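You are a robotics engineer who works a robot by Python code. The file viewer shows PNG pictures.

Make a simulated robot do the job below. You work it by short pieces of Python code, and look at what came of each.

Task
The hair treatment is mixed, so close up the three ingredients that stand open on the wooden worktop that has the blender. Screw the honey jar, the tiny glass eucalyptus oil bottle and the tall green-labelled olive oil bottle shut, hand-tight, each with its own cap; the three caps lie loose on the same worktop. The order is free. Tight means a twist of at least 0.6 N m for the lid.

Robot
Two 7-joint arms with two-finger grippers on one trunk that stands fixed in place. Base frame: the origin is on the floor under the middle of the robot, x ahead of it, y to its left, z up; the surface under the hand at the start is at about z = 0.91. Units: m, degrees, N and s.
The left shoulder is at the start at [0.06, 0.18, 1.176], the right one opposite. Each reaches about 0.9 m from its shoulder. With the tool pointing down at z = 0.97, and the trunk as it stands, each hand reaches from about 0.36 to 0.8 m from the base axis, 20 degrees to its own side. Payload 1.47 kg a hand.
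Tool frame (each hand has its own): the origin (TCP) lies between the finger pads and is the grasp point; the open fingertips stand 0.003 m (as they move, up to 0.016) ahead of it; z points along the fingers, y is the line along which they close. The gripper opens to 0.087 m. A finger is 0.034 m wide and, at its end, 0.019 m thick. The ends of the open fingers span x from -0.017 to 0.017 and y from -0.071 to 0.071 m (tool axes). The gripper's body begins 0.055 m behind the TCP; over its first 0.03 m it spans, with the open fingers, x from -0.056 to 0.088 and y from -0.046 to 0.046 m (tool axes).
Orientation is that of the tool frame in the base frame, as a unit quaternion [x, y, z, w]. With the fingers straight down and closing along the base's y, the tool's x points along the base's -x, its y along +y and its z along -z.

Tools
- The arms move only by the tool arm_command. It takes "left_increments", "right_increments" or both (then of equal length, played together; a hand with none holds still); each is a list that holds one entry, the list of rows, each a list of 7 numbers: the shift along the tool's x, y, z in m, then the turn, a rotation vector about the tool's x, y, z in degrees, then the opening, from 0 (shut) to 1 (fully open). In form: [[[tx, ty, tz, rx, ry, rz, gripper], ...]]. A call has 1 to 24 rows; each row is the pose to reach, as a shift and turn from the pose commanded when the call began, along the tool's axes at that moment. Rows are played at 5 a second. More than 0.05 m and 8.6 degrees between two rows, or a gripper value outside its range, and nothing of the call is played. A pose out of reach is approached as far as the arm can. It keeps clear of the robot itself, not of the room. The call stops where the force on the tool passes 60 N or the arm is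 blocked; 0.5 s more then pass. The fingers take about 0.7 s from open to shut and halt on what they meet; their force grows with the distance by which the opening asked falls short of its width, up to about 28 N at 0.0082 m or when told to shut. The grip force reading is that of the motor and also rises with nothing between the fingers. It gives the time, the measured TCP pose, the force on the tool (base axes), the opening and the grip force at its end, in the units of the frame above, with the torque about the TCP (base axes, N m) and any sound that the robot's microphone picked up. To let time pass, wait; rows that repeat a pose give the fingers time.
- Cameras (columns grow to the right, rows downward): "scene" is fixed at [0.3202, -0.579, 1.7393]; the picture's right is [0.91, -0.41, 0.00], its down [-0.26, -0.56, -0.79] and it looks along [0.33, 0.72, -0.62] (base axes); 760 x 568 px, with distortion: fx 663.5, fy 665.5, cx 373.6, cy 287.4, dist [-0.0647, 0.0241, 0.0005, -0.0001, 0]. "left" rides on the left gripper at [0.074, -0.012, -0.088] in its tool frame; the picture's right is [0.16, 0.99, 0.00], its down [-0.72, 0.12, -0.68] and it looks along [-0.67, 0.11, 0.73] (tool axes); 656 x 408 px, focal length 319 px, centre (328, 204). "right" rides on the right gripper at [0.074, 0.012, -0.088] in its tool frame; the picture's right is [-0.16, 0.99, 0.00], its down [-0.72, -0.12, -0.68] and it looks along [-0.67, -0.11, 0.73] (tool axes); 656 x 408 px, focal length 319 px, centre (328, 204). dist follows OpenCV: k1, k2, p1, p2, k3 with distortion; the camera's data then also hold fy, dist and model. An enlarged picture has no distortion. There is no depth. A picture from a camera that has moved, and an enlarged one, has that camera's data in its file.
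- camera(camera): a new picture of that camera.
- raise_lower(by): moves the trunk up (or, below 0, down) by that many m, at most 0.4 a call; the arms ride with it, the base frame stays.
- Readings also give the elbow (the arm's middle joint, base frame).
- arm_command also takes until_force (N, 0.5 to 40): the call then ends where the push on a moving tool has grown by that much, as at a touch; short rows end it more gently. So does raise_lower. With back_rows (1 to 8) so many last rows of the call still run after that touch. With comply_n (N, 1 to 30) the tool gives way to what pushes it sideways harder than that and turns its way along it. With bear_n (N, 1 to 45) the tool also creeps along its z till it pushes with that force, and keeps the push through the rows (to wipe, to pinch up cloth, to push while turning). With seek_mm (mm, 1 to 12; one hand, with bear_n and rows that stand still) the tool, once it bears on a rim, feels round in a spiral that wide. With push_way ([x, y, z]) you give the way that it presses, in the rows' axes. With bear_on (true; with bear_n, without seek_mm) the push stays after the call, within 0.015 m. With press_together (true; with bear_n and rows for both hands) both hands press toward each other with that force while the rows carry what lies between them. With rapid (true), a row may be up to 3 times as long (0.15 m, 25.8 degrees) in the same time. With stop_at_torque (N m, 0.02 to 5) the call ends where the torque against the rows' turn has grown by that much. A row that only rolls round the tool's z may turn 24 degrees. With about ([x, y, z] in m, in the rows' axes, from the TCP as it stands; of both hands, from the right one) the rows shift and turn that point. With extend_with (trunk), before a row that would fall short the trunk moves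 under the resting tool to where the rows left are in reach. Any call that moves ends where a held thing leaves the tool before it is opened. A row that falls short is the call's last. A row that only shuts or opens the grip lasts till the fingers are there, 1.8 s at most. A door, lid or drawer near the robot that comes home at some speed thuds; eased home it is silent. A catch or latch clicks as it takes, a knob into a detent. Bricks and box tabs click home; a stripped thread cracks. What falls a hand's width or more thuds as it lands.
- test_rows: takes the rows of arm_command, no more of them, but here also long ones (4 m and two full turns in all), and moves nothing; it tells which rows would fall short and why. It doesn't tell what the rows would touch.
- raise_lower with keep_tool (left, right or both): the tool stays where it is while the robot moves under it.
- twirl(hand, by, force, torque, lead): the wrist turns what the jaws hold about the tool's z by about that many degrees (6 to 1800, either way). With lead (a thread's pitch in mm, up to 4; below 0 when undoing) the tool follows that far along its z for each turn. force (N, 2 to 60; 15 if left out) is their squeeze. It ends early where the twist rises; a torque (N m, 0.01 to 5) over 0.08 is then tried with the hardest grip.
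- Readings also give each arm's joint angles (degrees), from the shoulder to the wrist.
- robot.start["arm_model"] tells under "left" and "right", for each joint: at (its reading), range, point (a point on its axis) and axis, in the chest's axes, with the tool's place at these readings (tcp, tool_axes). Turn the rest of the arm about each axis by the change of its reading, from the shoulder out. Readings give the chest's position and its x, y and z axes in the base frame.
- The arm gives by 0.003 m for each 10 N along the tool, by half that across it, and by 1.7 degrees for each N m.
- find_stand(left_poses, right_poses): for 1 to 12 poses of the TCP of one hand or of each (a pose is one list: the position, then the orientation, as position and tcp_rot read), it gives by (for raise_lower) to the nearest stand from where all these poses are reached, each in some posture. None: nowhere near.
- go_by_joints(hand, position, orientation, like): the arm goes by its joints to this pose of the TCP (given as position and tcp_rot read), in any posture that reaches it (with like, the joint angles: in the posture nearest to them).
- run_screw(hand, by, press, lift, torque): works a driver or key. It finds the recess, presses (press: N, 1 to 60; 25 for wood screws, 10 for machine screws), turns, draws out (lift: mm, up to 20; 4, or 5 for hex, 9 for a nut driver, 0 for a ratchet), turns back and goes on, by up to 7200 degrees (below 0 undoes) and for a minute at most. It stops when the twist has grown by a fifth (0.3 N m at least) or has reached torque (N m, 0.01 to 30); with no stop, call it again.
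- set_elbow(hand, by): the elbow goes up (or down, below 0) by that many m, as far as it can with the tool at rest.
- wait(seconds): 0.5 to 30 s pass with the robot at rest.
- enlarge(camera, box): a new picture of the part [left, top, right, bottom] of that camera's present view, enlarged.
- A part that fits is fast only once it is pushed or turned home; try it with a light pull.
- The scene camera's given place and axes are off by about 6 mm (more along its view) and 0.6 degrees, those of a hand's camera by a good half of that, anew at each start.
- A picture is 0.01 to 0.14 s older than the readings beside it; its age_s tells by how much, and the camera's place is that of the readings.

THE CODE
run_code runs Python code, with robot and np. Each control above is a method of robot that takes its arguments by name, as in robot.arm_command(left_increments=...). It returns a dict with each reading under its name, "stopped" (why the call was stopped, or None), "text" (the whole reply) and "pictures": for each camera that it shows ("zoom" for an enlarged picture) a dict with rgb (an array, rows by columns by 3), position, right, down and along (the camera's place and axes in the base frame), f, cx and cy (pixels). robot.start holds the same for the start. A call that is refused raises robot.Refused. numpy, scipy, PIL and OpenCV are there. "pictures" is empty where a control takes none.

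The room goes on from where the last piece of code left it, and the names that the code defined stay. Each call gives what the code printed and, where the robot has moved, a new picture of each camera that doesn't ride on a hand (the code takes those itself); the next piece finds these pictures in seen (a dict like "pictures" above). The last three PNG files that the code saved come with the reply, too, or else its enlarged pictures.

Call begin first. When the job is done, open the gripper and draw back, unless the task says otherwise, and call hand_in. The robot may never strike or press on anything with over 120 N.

Request:
begin()

```text
The code runs in /workdir/runs/start0.
time: 0.0
left_position: [0.4738, 0.2758, 1.3314]
left_tcp_rot: [0.0, 1.0, 0.0, 0.0]
left_wrist_force: [-0.3, -0.2, 0.0]
left_torque: [-0.02, 0.01, 0.03]
left_opening: 0.0867
left_grasp_force: 0.0
left_joint angles: [-1.9, 6.2, 2.2, 89.7, -20.3, 85.8, 5.9]
left_elbow: [0.1375, 0.3002, 1.5098]
right_position: [0.4572, -0.0852, 1.4302]
right_tcp_rot: [0.0, 1.0, 0.0, 0.0]
right_wrist_force: [0.9, 0.5, 0.7]
right_torque: [-0.02, -0.01, -0.03]
right_opening: 0.0867
right_grasp_force: 0.1
right_joint angles: [-22.8, 15.2, 11.6, 73.6, -20.0, 102.5, 31.8]
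right_elbow: [0.1779, -0.2427, 1.5164]
trunk travel left (down, up): [-0.175, 0.055]
chest position: [0.0298, -0.0001, 1.1755]
chest axes: [[1.0, -0.0002, 0.0], [0.0002, 1.0, 0.0], [0.0, 0.0, 1.0]]
at 0 s; pictures: scene
```

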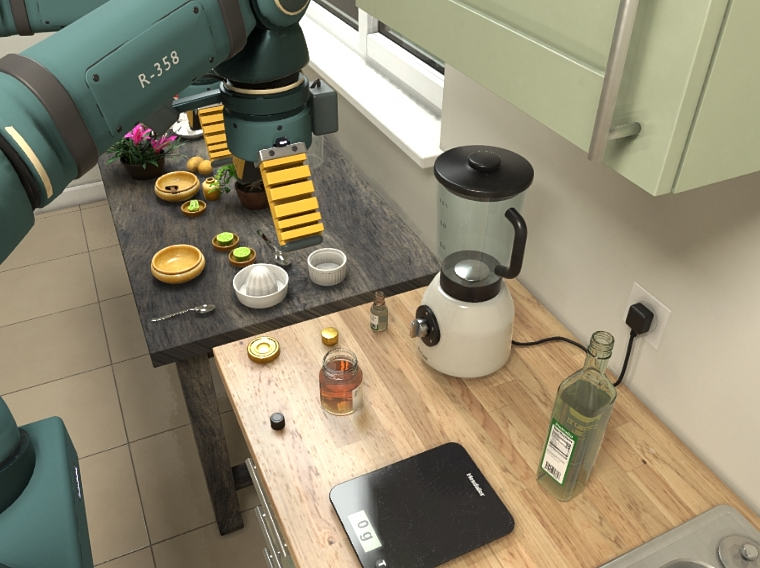

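```python
import numpy as np, json
from PIL import Image
print(robot.start.keys())
print(robot.start['arm_model'])
for c in ['left','right']:
    r=robot.camera(camera=c)
    p=r['pictures'][c]
    print({k:v for k,v in p.items() if k!='rgb'})
    Image.fromarray(p['rgb']).save(c+'.png')
r=robot.enlarge(camera='scene',box=[220,270,420,440])
p=r['pictures']['zoom'];print({k:v for k,v in p.items() if k!='rgb'}, p['rgb'].shape)
Image.fromarray(p['rgb']).save('z.png')
print({k:v for k,v in robot.start['pictures']['scene'].items() if k!='rgb'})
```

```text
dict_keys(['stopped', 'text', 'time', 'left_position', 'left_tcp_rot', 'left_wrist_force', 'left_torque', 'left_opening', 'left_grasp_force', 'left_joint angles', 'left_elbow', 'right_position', 'right_tcp_rot', 'right_wrist_force', 'right_torque', 'right_opening', 'right_grasp_force', 'right_joint angles', 'right_elbow', 'trunk travel left (down, up)', 'chest position', 'chest axes', 'pictures', 'arm_model'])
{'left': {'at': [-1.88, 6.23, 2.22, 89.73, -20.29, 85.82, 5.89], 'range': [[-129.0, 129.0], [-84.0, 118.0], [-147.0, 147.0], [2.0, 147.0], [-164.0, 164.0], [-115.0, 115.0], [-172.0, 172.0]], 'point': [[0.03, 0.1229, -0.1556], [0.03, 0.1797, 0.0], [0.0418, 0.2166, 0.1021], [0.1067, 0.2987, 0.3375], [0.2172, 0.3003, 0.3647], [0.4439, 0.2769, 0.3481], [0.4439, 0.2769, 0.2781]], 'axis': [[0.0, 0.3429, 0.9394], [0.0328, 0.9389, -0.3427], [-0.1084, -0.3375, -0.9351], [0.0712, 0.9355, -0.346], [-0.9921, 0.1025, 0.0729], [0.1028, 0.9947, -0.0001], [0.0, 0.0001, 1.0]], 'slides': [False, False, False, False, False, False, False], 'tcp': [0.4439, 0.2769, 0.1557], 'tool_axes': [[-1.0, 0.0001, 0.0], [0.0001, 1.0, -0.0001], [0.0, -0.0001, -1.0]]}, 'right': {'at': [-22.76, 15.23, 11.63, 73.55, -19.97, 102.48, 31.83], 'range': [[-129.0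, 129.0], [-84.0, 118.0], [-147.0, 147.0], [2.0, 147.0], [-164.0, 164.0], [-115.0, 115.0], [-172.0, 172.0]], 'point': [[0.03, -0.1229, -0.1556], [0.03, -0.1797, 0.0], [0.0565, -0.2054, 0.1028], [0.1479, -0.2426, 0.3407], [0.2374, -0.2022, 0.3983], [0.427, -0.0845, 0.4477], [0.427, -0.0845, 0.3777]], 'axis': [[0.0, 0.3429, -0.9394], [-0.3869, 0.8662, 0.3162], [0.2422, -0.2354, 0.9412], [-0.5583, 0.7596, 0.3336], [0.8296, 0.5149, 0.2161], [-0.5274, 0.8496, 0.0002], [-0.0001, 0.0002, -1.0]], 'slides': [False, False, False, False, False, False, False], 'tcp': [0.427, -0.0845, 0.2553], 'tool_axes': [[-1.0, 0.0001, 0.0001], [0.0001, 1.0, 0.0002], [-0.0001, 0.0002, -1.0]]}}
{'position': array([0.3997, 0.2665, 1.4203]), 'right': array([-1.566e-01,  9.877e-01,  1.000e-04]), 'down': array([0.7245, 0.1148, 0.6796]), 'along': array([ 0.6712,  0.1065, -0.7335]), 'f': 318.9, 'cx': 328.0, 'cy': 204.0, 'age_s': 0.04}
{'position': array([ 0.3825, -0.071 ,  1.5187]), 'right': array([ 1.594e-01,  9.872e-01, -3.000e-04]), 'down': array([ 0.7247, -0.1168,  0.6791]), 'along': array([ 0.6704, -0.1086, -0.7341]), 'f': 318.9, 'cx': 328.0, 'cy': 204.0, 'age_s': 0.039}
{'position': array([ 0.3202, -0.579 ,  1.7393]), 'right': array([ 0.9103, -0.4139,  0.    ]), 'down': array([-0.2558, -0.5626, -0.7861]), 'along': array([ 0.3254,  0.7156, -0.618 ]), 'f': 2212.1, 'cx': 560.0, 'cy': 57.9, 'age_s': 0.085} (568, 760, 3)
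{'position': array([ 0.3202, -0.579 ,  1.7393]), 'right': array([ 0.9103, -0.4139,  0.    ]), 'down': array([-0.2558, -0.5626, -0.7861]), 'along': array([ 0.3254,  0.7156, -0.618 ]), 'f': 663.5, 'cx': 373.6, 'cy': 287.4, 'fy': 665.5, 'dist': array([-0.0647,  0.0241,  0.0005, -0.0001,  0.    ]), 'model': 'radial', 'age_s': 0.085}
at 0 s; pictures: left.png, right.png, z.png
```

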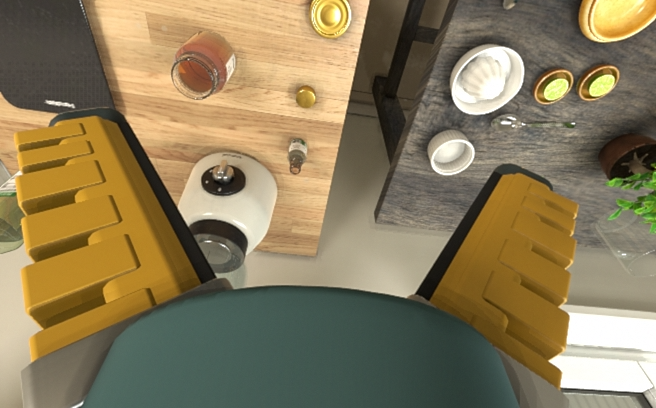

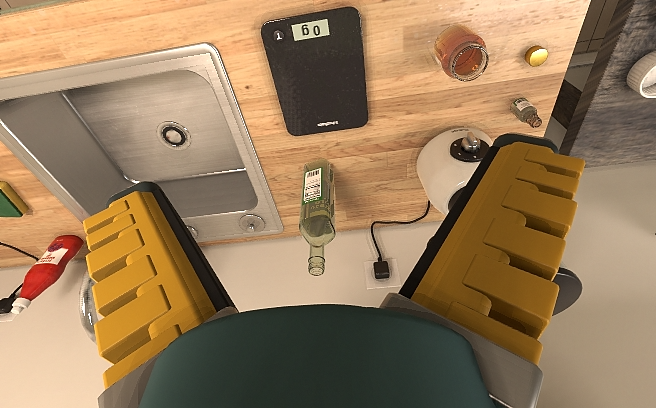

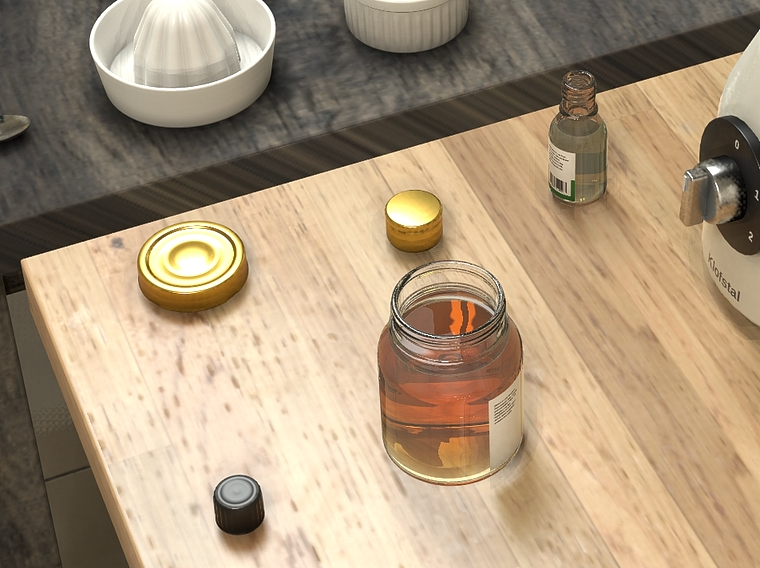

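```python
import cv2
from scipy.spatial.transform import Rotation as R
def ray(p,u,v):
    if 'dist' in p and p.get('dist') is not None:
        K=np.array([[p['f'],0,p['cx']],[0,p.get('fy',p['f']),p['cy']],[0,0,1]])
        xy=cv2.undistortPoints(np.array([[[u,v]]],float),K,np.array(p['dist'],float))[0,0]
    else:
        xy=np.array([(u-p['cx'])/p['f'],(v-p['cy'])/p['f']])
    d=xy[0]*np.array(p['right'])+xy[1]*np.array(p['down'])+np.array(p['along'])
    return np.array(p['position'],float),d/np.linalg.norm(d)
def onz(p,u,v,z):
    o,d=ray(p,u,v); return o+d*(z-o[2])/d[2]
def tri(obs):
    A=np.zeros((3,3));b=np.zeros(3);rs=[]
    for p,u,v in obs:
        o,d=ray(p,u,v);M=np.eye(3)-np.outer(d,d);A+=M;b+=M@o;rs.append((o,M))
    x=np.linalg.solve(A,b)
    return x,[round(float(np.linalg.norm(M@(x-o))),4) for o,M in rs]
def proj(p,X):
    X=np.atleast_2d(X)-np.array(p['position'])
    c=np.stack([X@np.array(p['right']),X@np.array(p['down']),X@np.array(p['along'])],1)
    x=c[:,0]/c[:,2];y=c[:,1]/c[:,2]
    if p.get('dist') is not None:
        k1,k2,p1,p2,k3=p['dist'];r2=x*x+y*y;s=1+k1*r2+k2*r2**2+k3*r2**3
        x,y=x*s+2*p1*x*y+p2*(r2+2*x*x),y*s+p1*(r2+2*y*y)+2*p2*x*y
    return np.stack([p['f']*x+p['cx'],p.get('fy',p['f'])*y+p['cy']],1)
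def cam(c,name=None):
    p=robot.camera(camera=c)['pictures'][c]
    if name: Image.fromarray(p['rgb']).save(name+'.png')
    return p
def zoom(c,box,name=None):
    p=robot.enlarge(camera=c,box=[int(b) for b in box])['pictures']['zoom']
    if name: Image.fromarray(p['rgb']).save(name+'.png')
    return p
np.set_printoptions(precision=4,suppress=True)
L0=cam('left');R0=cam('right');S0=cam('scene');Z0=p
print('honey',tri([(L0,195,77),(R0,468,62),(Z0,448,299)]))
print('gold',tri([(L0,306,97),(R0,537,57),(Z0,413,208)]))
print('euc',tri([(L0,296,169),(R0,538,123),(Z0,578,79)]))
print('lid',tri([(L0,331,16),(Z0,192,257)]))
print('olive',tri([(R0,316,268),(S0,602,338)]))
print('black',onz(Z0,238,490,0.93))
print('olive base',onz(S0,560,487,0.91))
print('blender top',tri([(R0,560,290),(S0,484,168)]), onz(S0,467,345,0.91))
print('corner',tri([(L0,316,255),(Z0,22,258)]), onz(Z0,22,258,0.91))
za=zoom('scene',[500,300,660,520],'a')
zb=zoom('right',[266,140,376,290],'b')
zc=zoom('scene',[350,280,410,340],'c')
```

```text
honey (array([0.5847, 0.1196, 1.0076]), [0.0025, 0.0061, 0.0044])
gold (array([0.6225, 0.2641, 0.934 ]), [0.0024, 0.0076, 0.0059])
euc (array([0.7187, 0.2617, 0.9952]), [0.0021, 0.0058, 0.0052])
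lid (array([0.5018, 0.2874, 0.9268]), [0.0034, 0.0034])
olive (array([ 0.8119, -0.1605,  1.2023]), [0.0004, 0.0004])
black [0.4701 0.1195 0.93  ]
olive base [ 0.8106 -0.1647  0.91  ]
blender top (array([0.8807, 0.2215, 1.2344]), [0.0044, 0.0044]) [0.8418 0.1564 0.91  ]
corner (array([0.4635, 0.1983, 1.2146]), [0.1478, 0.1478]) [0.4175 0.3421 0.91  ]
at 0 s; pictures: a.png, b.png, c.png
```

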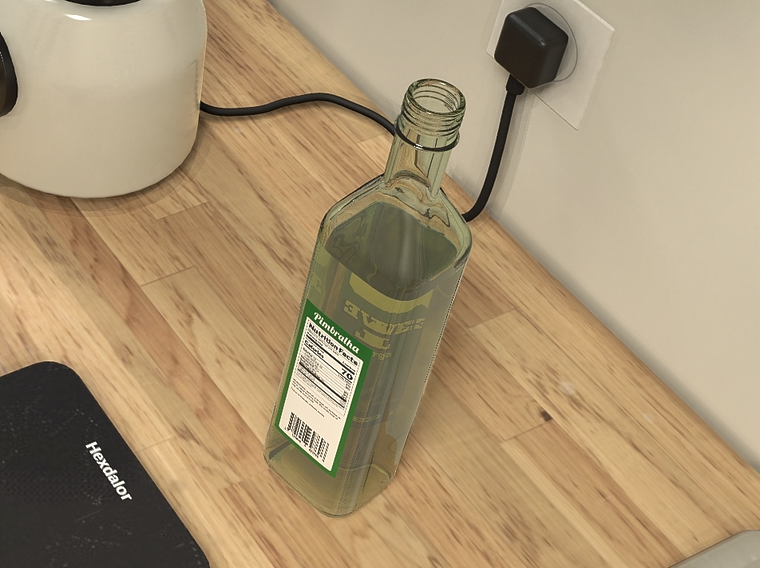

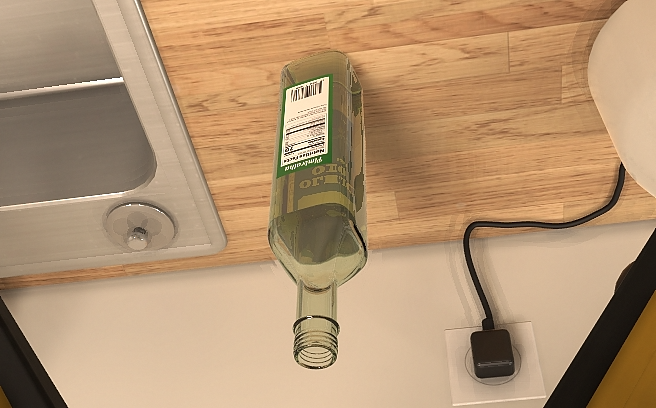

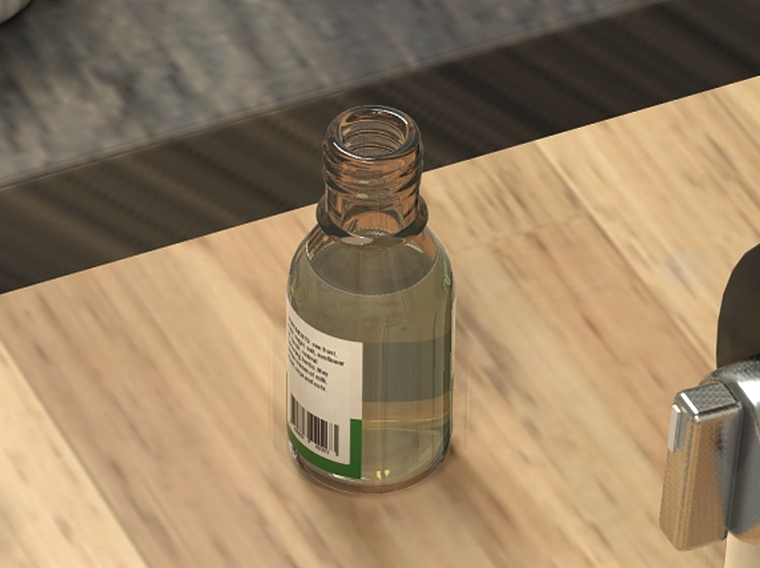

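```python
ST={'r':robot.start}
CMD={h:[np.array(robot.start[h+'_position']),R.from_quat(robot.start[h+'_tcp_rot']),1.0] for h in ['left','right']}
def meas(h): r=ST['r']; return np.array(r[h+'_position']),R.from_quat(r[h+'_tcp_rot'])
def sync(h):
    p,q=meas(h);CMD[h][0]=p;CMD[h][1]=q
def show(r,hs=('left','right')):
    print('t',r.get('time'),'stopped',r.get('stopped'))
    for h in hs:
        if h+'_position' in r:
            q=R.from_quat(r[h+'_tcp_rot']).as_matrix()
            print(' ',h,np.array(r[h+'_position']),'z',q[:,2].round(3),'x',q[:,0].round(3),'F',r[h+'_wrist_force'],'T',r[h+'_torque'],'op',r[h+'_opening'],'g',r[h+'_grasp_force'],'\n     j',r[h+'_joint angles'],'el',r[h+'_elbow'])
def upd(r):
    d=dict(ST['r']);d.update({k:v for k,v in r.items() if k!='pictures'});ST['r']=d;return r
def rel(h,p,q,g):
    p0,q0,_=CMD[h]
    return [float(x) for x in list(q0.inv().apply(np.array(p)-p0))+list((q0.inv()*q).as_rotvec(degrees=True))+[g]]
def path(h,p,q,g,step=0.03,ang=6,smooth=True):
    p0,q0,g0=CMD[h];p=np.array(p,float)
    rv=(q0.inv()*q).as_rotvec()
    n=max(1,int(np.ceil(max(np.linalg.norm(p-p0)/step,np.degrees(np.linalg.norm(rv))/ang))))
    if smooth and n>=3:
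        w=np.array([0.35,0.7]+[1.0]*(n-2)+[0.7,0.35]); s=np.cumsum(w)/w.sum()
    else: s=np.arange(1,n+1)/n
    return [(p0+(p-p0)*t,q0*R.from_rotvec(rv*t),g) for t in s]
def play(h,poses,quiet=False,**kw):
    r=None
    for i in range(0,len(poses),24):
        ch=poses[i:i+24]
        rows=[rel(h,*x) for x in ch]
        r=upd(robot.arm_command(**{h+'_increments':[rows]},**kw))
        CMD[h]=[np.array(ch[-1][0],float),ch[-1][1],ch[-1][2]]
        pm,qm=meas(h)
        err=np.linalg.norm(pm-CMD[h][0]);ea=np.degrees((qm.inv()*CMD[h][1]).magnitude())
        if r['stopped'] or err>0.006 or ea>3 or 'bear_n' in kw or 'comply_n' in kw:
            print('  !!',r['stopped'],'err',round(err,4),round(ea,1));sync(h)
            if 'bear_n' not in kw and 'comply_n' not in kw: break
    if not quiet: show(r,(h,))
    return r
def move(h,p=None,q=None,g=None,step=0.03,ang=6,hold=0,quiet=False,smooth=True,**kw):
    p=CMD[h][0] if p is None else p;q=CMD[h][1] if q is None else q;g=CMD[h][2] if g is None else g
    ps=path(h,p,q,g,step,ang,smooth);ps+= [ps[-1]]*hold
    return play(h,ps,quiet,**kw)
def test(h,p,q):
    r=robot.test_rows(**{h+'_increments':[[rel(h,p,q,CMD[h][2])]]});print(r['text']);return r
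DOWN=R.from_quat([0,1,0,0])
def down(yaw=0): return R.from_euler('z',yaw,degrees=True)*DOWN
def side(az,tilt,camup=True):
    a=np.radians(az);t=np.radians(tilt)
    z=np.array([np.cos(a)*np.cos(t),np.sin(a)*np.cos(t),-np.sin(t)])
    x=np.array([np.cos(a)*np.sin(t),np.sin(a)*np.sin(t),np.cos(t)])*(1 if camup else -1)
    return R.from_matrix(np.stack([x,np.cross(z,x),z],1))
test('right',[0.47,-0.15,1.38],side(0,35,False))
r=move('right',[0.47,-0.15,1.38],side(0,35,False))
print(r['text']); print(r['pictures'].keys())
R1=cam('right','a')
```

```text
every row is in reach
t 2.7 stopped None
  right [ 0.47   -0.1487  1.3797] z [ 0.816  0.001 -0.578] x [-0.578  0.003 -0.816] F [0.1, 1.1, -0.7] T [-0.01, -0.02, 0.02] op 0.0867 g 0.0 
     j [-16.1, -12.6, 10.4, 122.0, -58.7, 37.2, 55.1] el [0.0147, -0.3128, 1.5148]
time: 2.7
left_position: [0.4736, 0.2756, 1.3315]
left_tcp_rot: [0.0, 1.0, 0.0, 0.0]
left_wrist_force: [-0.8, -0.5, 0.6]
left_torque: [0.0, 0.01, -0.01]
left_opening: 0.0867
left_grasp_force: 0.0
left_joint angles: [-1.9, 6.2, 2.2, 89.7, -20.3, 85.8, 5.9]
left_elbow: [0.1375, 0.3002, 1.5098]
right_position: [0.47, -0.1487, 1.3797]
right_tcp_rot: [0.001, 0.888, 0.001, 0.459]
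right_wrist_force: [0.1, 1.1, -0.7]
right_torque: [-0.01, -0.02, 0.02]
right_opening: 0.0867
right_grasp_force: 0.0
right_joint angles: [-16.1, -12.6, 10.4, 122.0, -58.7, 37.2, 55.1]
right_elbow: [0.0147, -0.3128, 1.5148]
right joints allow a turn about the tool's z of: [120.0, -230.0]
trunk travel left (down, up): [-0.175, 0.055]
chest position: [0.0296, -0.0002, 1.1755]
chest axes: [[1.0, 0.0, 0.0002], [0.0, 1.0, 0.0001], [-0.0002, -0.0001, 1.0]]
dict_keys([])
at 3 s; pictures: scene, a.png
```

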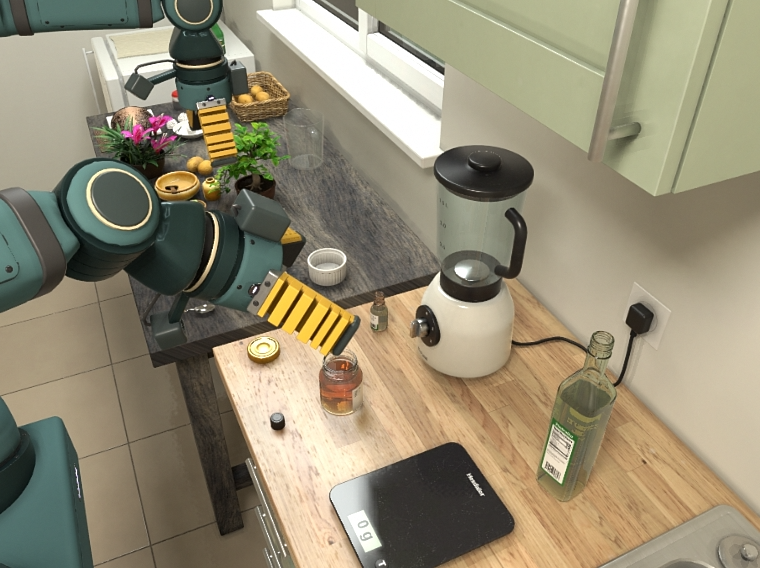

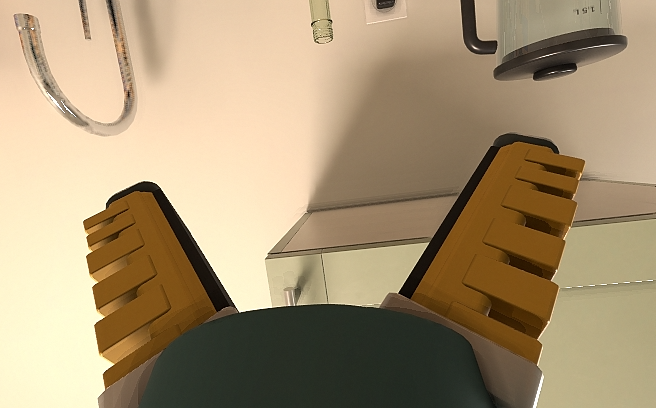

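```python
S1=seen['scene']
print('cab corner',tri([(R1,265,259),(S1,655,195)]))
print('handle bottom',tri([(R1,291,288),(S1,596,158)]))
o,d=ray(R1,307,211);print('back corner',[o+d*(z-o[2])/d[2] for z in (1.45,1.48,1.5)])
print('olive',tri([(R0,316,268),(S0,602,338),(R1,323,40)]))
print('blender top',tri([(R1,555,73),(S0,484,158)]))
zoom('scene',[110,0,280,170],'a');zoom('scene',[110,170,380,372],'b')
AM=robot.start['arm_model']
def fk(h,j,chest=None):
    m=AM[h];c=np.array(ST['r']['chest position']) if chest is None else chest
    Rm=np.eye(3);t=np.zeros(3);pts=[];axs=[]
    for i in range(7):
        a=np.array(m['axis'][i]);a=a/np.linalg.norm(a);p=np.array(m['point'][i])
        pts.append(Rm@p+t+c);axs.append(Rm@a)
        Ri=R.from_rotvec(a*np.radians(j[i]-m['at'][i])).as_matrix()
        t=Rm@(p-Ri@p)+t;Rm=Rm@Ri
    return Rm@np.array(m['tcp'])+t+c,Rm@np.array(m['tool_axes']).T,np.array(pts),np.array(axs)
print(fk('right',ST['r']['right_joint angles']))
```

```text
cab corner (array([ 0.7128, -0.2577,  1.4737]), [0.001, 0.001])
handle bottom (array([ 0.6762, -0.2222,  1.4976]), [0.0005, 0.0005])
back corner [array([ 0.9127, -0.2362,  1.45  ]), array([ 1.1244, -0.2743,  1.48  ]), array([ 1.2655, -0.2997,  1.5   ])]
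olive (array([ 0.8099, -0.1619,  1.2049]), [0.0022, 0.0004, 0.002])
blender top (array([0.8223, 0.1375, 1.2953]), [0.0036, 0.0036])
(array([ 0.4697, -0.1489,  1.3802]), array([[-0.5772,  0.0012,  0.8166],
       [ 0.0028,  1.    ,  0.0005],
       [-0.8166,  0.0026, -0.5772]]), array([[ 0.0596, -0.1231,  1.0199],
       [ 0.0596, -0.1799,  1.1755],
       [ 0.0367, -0.2227,  1.2734],
       [ 0.016 , -0.3096,  1.5149],
       [ 0.1181, -0.2621,  1.5314],
       [ 0.3125, -0.1489,  1.4912],
       [ 0.3697, -0.1489,  1.4508]]), array([[ 0.    ,  0.3429, -0.9394],
       [-0.2773,  0.9025,  0.3295],
       [-0.2096, -0.3915,  0.896 ],
       [-0.442 ,  0.8553,  0.2703],
       [ 0.8507,  0.4953, -0.1761],
       [-0.4727,  0.5743, -0.6683],
       [ 0.8166,  0.0005, -0.5772]]))
at 3 s; pictures: a.png, b.png
```

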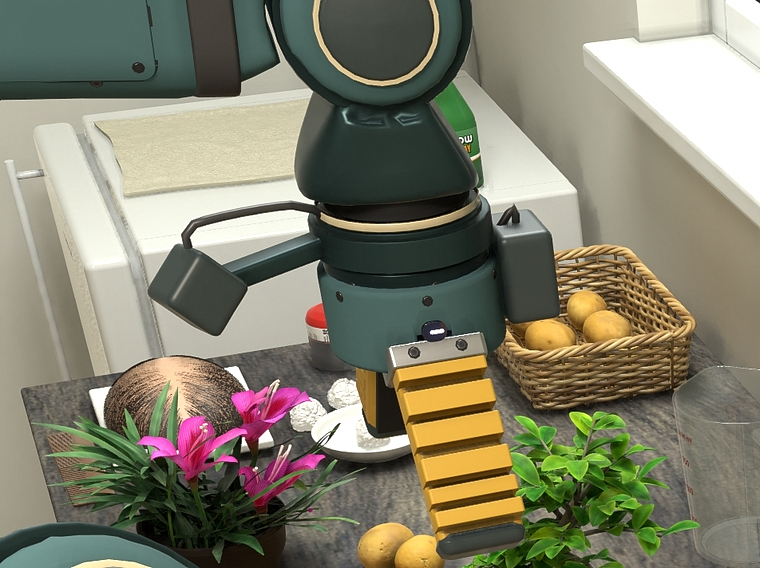

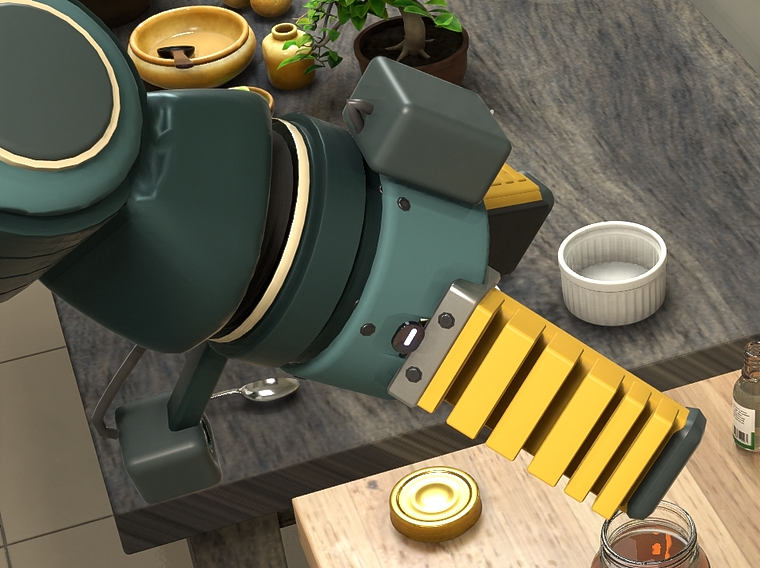

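```python
r=move('right',[0.48,-0.15,1.36],down(0),quiet=True)
r=move('right',[0.48,-0.15,1.36],down(70))
ims=[]
for g in (1,0.7,0.35,0.0):
    r=move('right',g=g,hold=4,quiet=True)
    pm,qm=meas('right')
    c=proj(S1,pm+[0,0,0.04])[0]
    z=zoom('scene',[c[0]-110,c[1]-82,c[0]+110,c[1]+82])
    im=z['rgb'].copy()
    for yy in (-0.04,-0.02,0,0.02,0.04):
        for zz in (-0.04,-0.02,0,0.02):
            u=proj(z,pm+qm.apply([0.017,yy,zz]))[0];cv2.circle(im,(int(u[0]),int(u[1])),2,(255,0,0),-1)
    ims.append(im);print(g,r['right_opening'],r['right_grasp_force'])
Image.fromarray(np.vstack([np.hstack(ims[:2]),np.hstack(ims[2:])])).save('a.png')
cam('right','b')
for uv in [(331,487),(455,442),(517,525)]: print(onz(S0,*uv,0.93))
for uv in [(262,22),(356,7),(368,125),(288,135)]: print(onz(R0,*uv,0.93))
```

```text
t 8.7 stopped None
  right [ 0.4789 -0.1503  1.3604] z [-0.    -0.003 -1.   ] x [-0.339 -0.941  0.003] F [0.7, 0.1, -0.1] T [0.02, -0.02, -0.03] op 0.0867 g 0.1 
     j [-11.0, 11.9, 11.7, 85.6, -20.9, 90.9, -46.4] el [0.1676, -0.2718, 1.5128]
1 0.0867 0.1
0.7 0.0619 3.0
0.35 0.0321 4.1
0.0 0.0001 18.3
[ 0.4995 -0.037   0.93  ]
[ 0.7018 -0.0403  0.93  ]
[ 0.708  -0.1999  0.93  ]
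[ 0.5    -0.2003  0.93  ]
[ 0.5033 -0.0454  0.93  ]
[ 0.7158 -0.0422  0.93  ]
[ 0.7123 -0.2094  0.93  ]
at 15 s; pictures: scene, a.png, b.png
```

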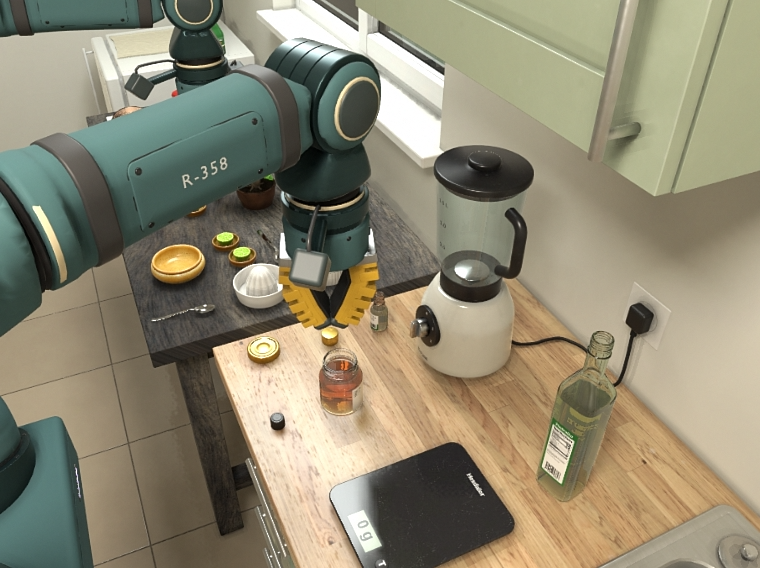

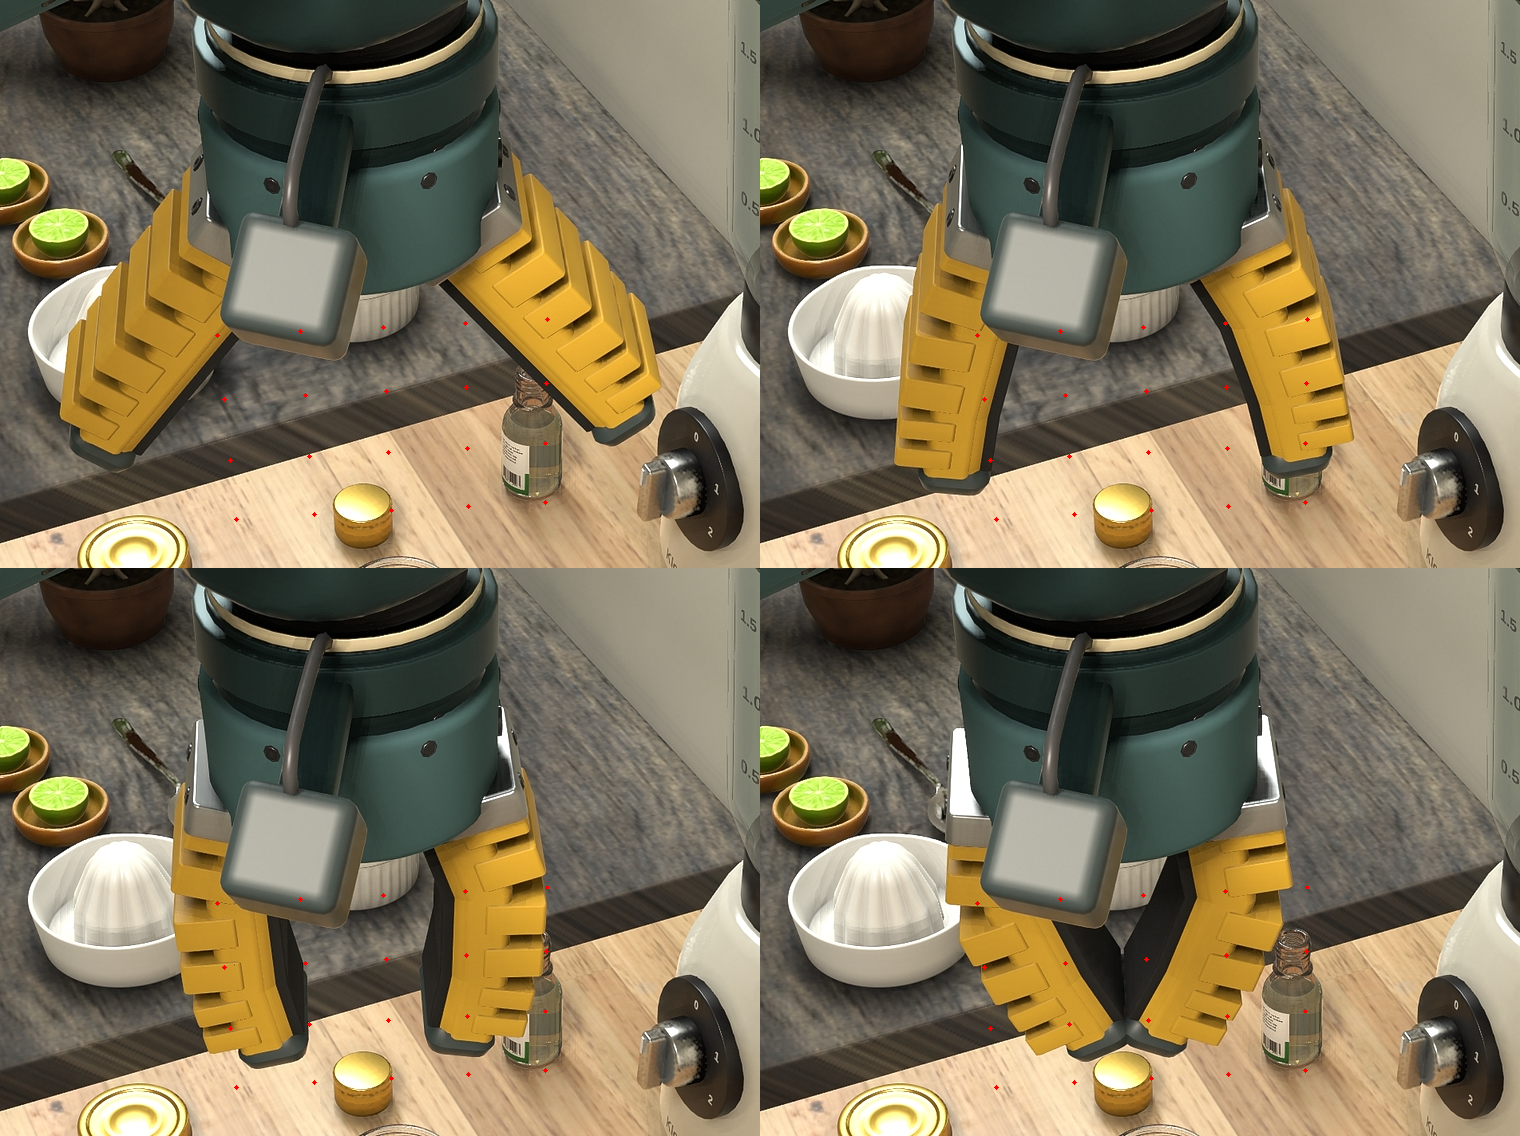

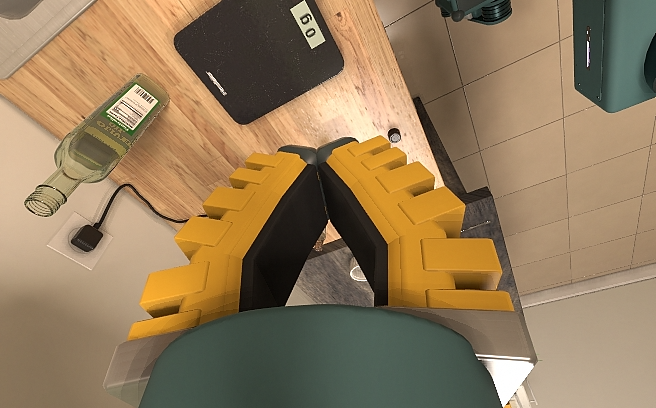

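```python
CAL={'left':[],'right':[]}
def snap(h,name=None):
    r=upd(robot.wait(seconds=0.5))
    p=cam(h,name);p['tcp']=meas(h);p['hand']=h
    return p
def tilt_about(q,axis,deg): return R.from_rotvec(np.array(axis,float)*np.radians(deg))*q
move('right',g=1,hold=3,quiet=True)
for pos,q in [([0.52,-0.03,1.20],down(70)),([0.55,0.0,1.13],down(120)),([0.55,0.02,1.13],down(40)),([0.5,0.02,1.12],down(0)),([0.52,0.0,1.2],tilt_about(down(0),[0,1,0],20)),([0.55,0.0,1.13],down(-50))]:
    r=move('right',pos,q,quiet=True)
    CAL['right'].append(snap('right'))
show(r)
def sheet(ps,name,n=2):
    ims=[p['rgb'] if isinstance(p,dict) else p for p in ps]
    while len(ims)%n: ims.append(np.zeros_like(ims[0]))
    Image.fromarray(np.vstack([np.hstack(ims[i:i+n]) for i in range(0,len(ims),n)])).save(name+'.png')
sheet(CAL['right'],'a')
```

```text
t 33.4 stopped None
  left [0.4739 0.2758 1.3313] z [ 0.  0. -1.] x [-1.  0.  0.] F [-0.1, 0.2, -0.4] T [-0.01, 0.01, 0.03] op 0.0867 g 0.1 
     j [-1.9, 6.2, 2.2, 89.7, -20.3, 85.8, 5.9] el [0.1375, 0.3002, 1.5098]
  right [0.5499 0.0012 1.1301] z [-0.002 -0.004 -1.   ] x [-0.642  0.767 -0.002] F [-0.3, 0.1, -0.4] T [0.01, 0.05, 0.02] op 0.0869 g 0.1 
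     j [-37.1, 39.7, -18.7, 91.5, -8.1, 58.3, 76.5] el [0.2739, -0.1301, 1.4667]
at 34 s; pictures: scene, a.png
```

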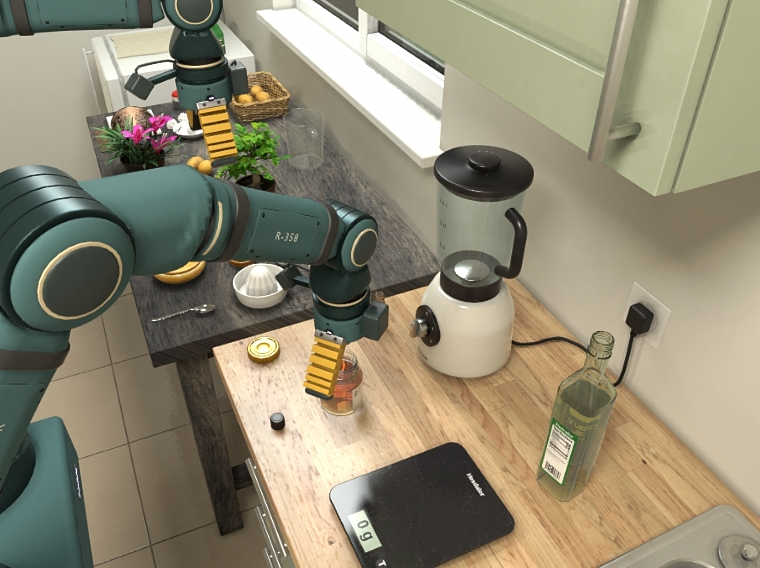

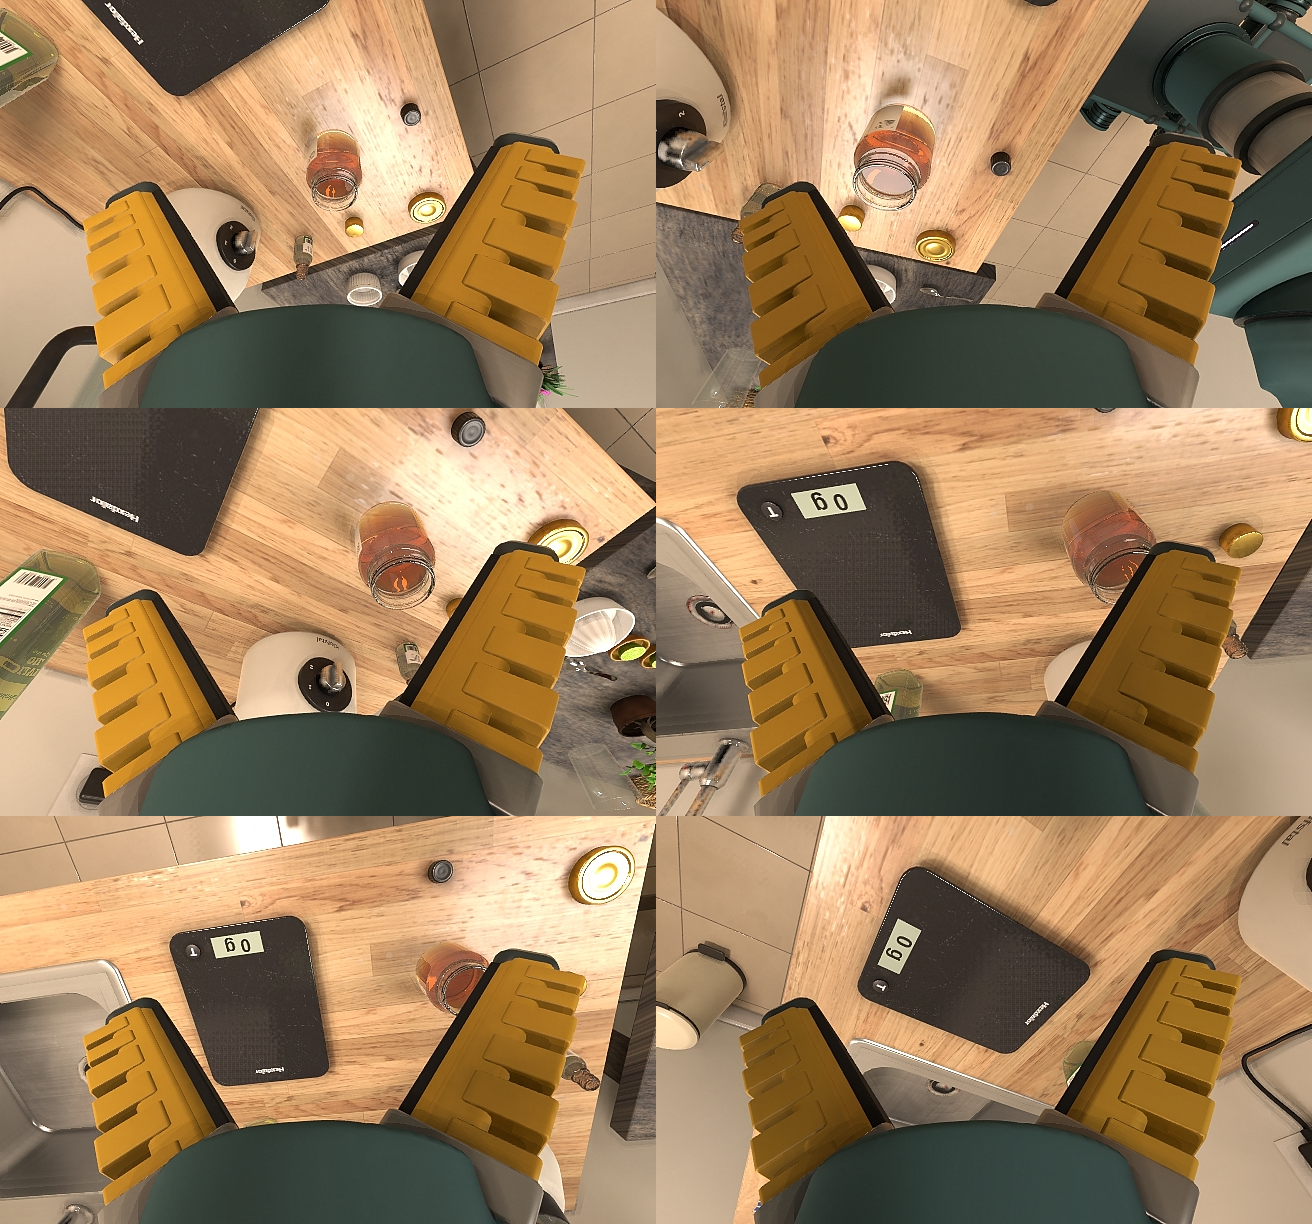

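```python
r=move('right',[0.40,-0.36,1.15],down(0))
for pos,q in [([0.52,0.2,1.20],down(0)),([0.55,0.18,1.13],down(-50)),([0.55,0.2,1.13],down(-110)),([0.54,0.17,1.2],tilt_about(down(-20),[0,1,0],20)),([0.56,0.18,1.11],down(0)),([0.56,0.08,1.13],down(60)),([0.55,0.08,1.13],down(110))]:
    r=move('left',pos,q,quiet=True)
    CAL['left'].append(snap('left'))
show(r)
sheet(CAL['left'],'a')
```

```text
t 37.5 stopped None
  right [ 0.3997 -0.36    1.1504] z [ 0.002  0.002 -1.   ] x [-1.    -0.002 -0.002] F [-0.7, -1.0, -0.9] T [0.05, 0.01, 0.02] op 0.0869 g 0.0 
     j [-7.6, 2.4, -26.5, 119.3, -22.2, 53.9, -6.6] el [0.1082, -0.3135, 1.5121]
t 59.1 stopped None
  left [0.5507 0.0807 1.129 ] z [-0.002 -0.003 -1.   ] x [ 0.345 -0.938  0.002] F [-0.5, 0.3, 0.4] T [0.0, -0.02, 0.0] op 0.0867 g 0.0 
     j [-33.6, 34.4, -24.1, 96.8, -7.2, 56.0, 127.4] el [0.2639, 0.1674, 1.4798]
  right [ 0.4    -0.3595  1.1503] z [ 0.002  0.    -1.   ] x [-1.    -0.002 -0.002] F [0.0, 1.3, -1.1] T [0.01, 0.04, 0.0] op 0.0869 g 0.1 
     j [-7.6, 2.4, -26.5, 119.3, -22.2, 54.0, -6.4] el [0.1106, -0.3125, 1.5127]
at 60 s; pictures: scene, a.png
```

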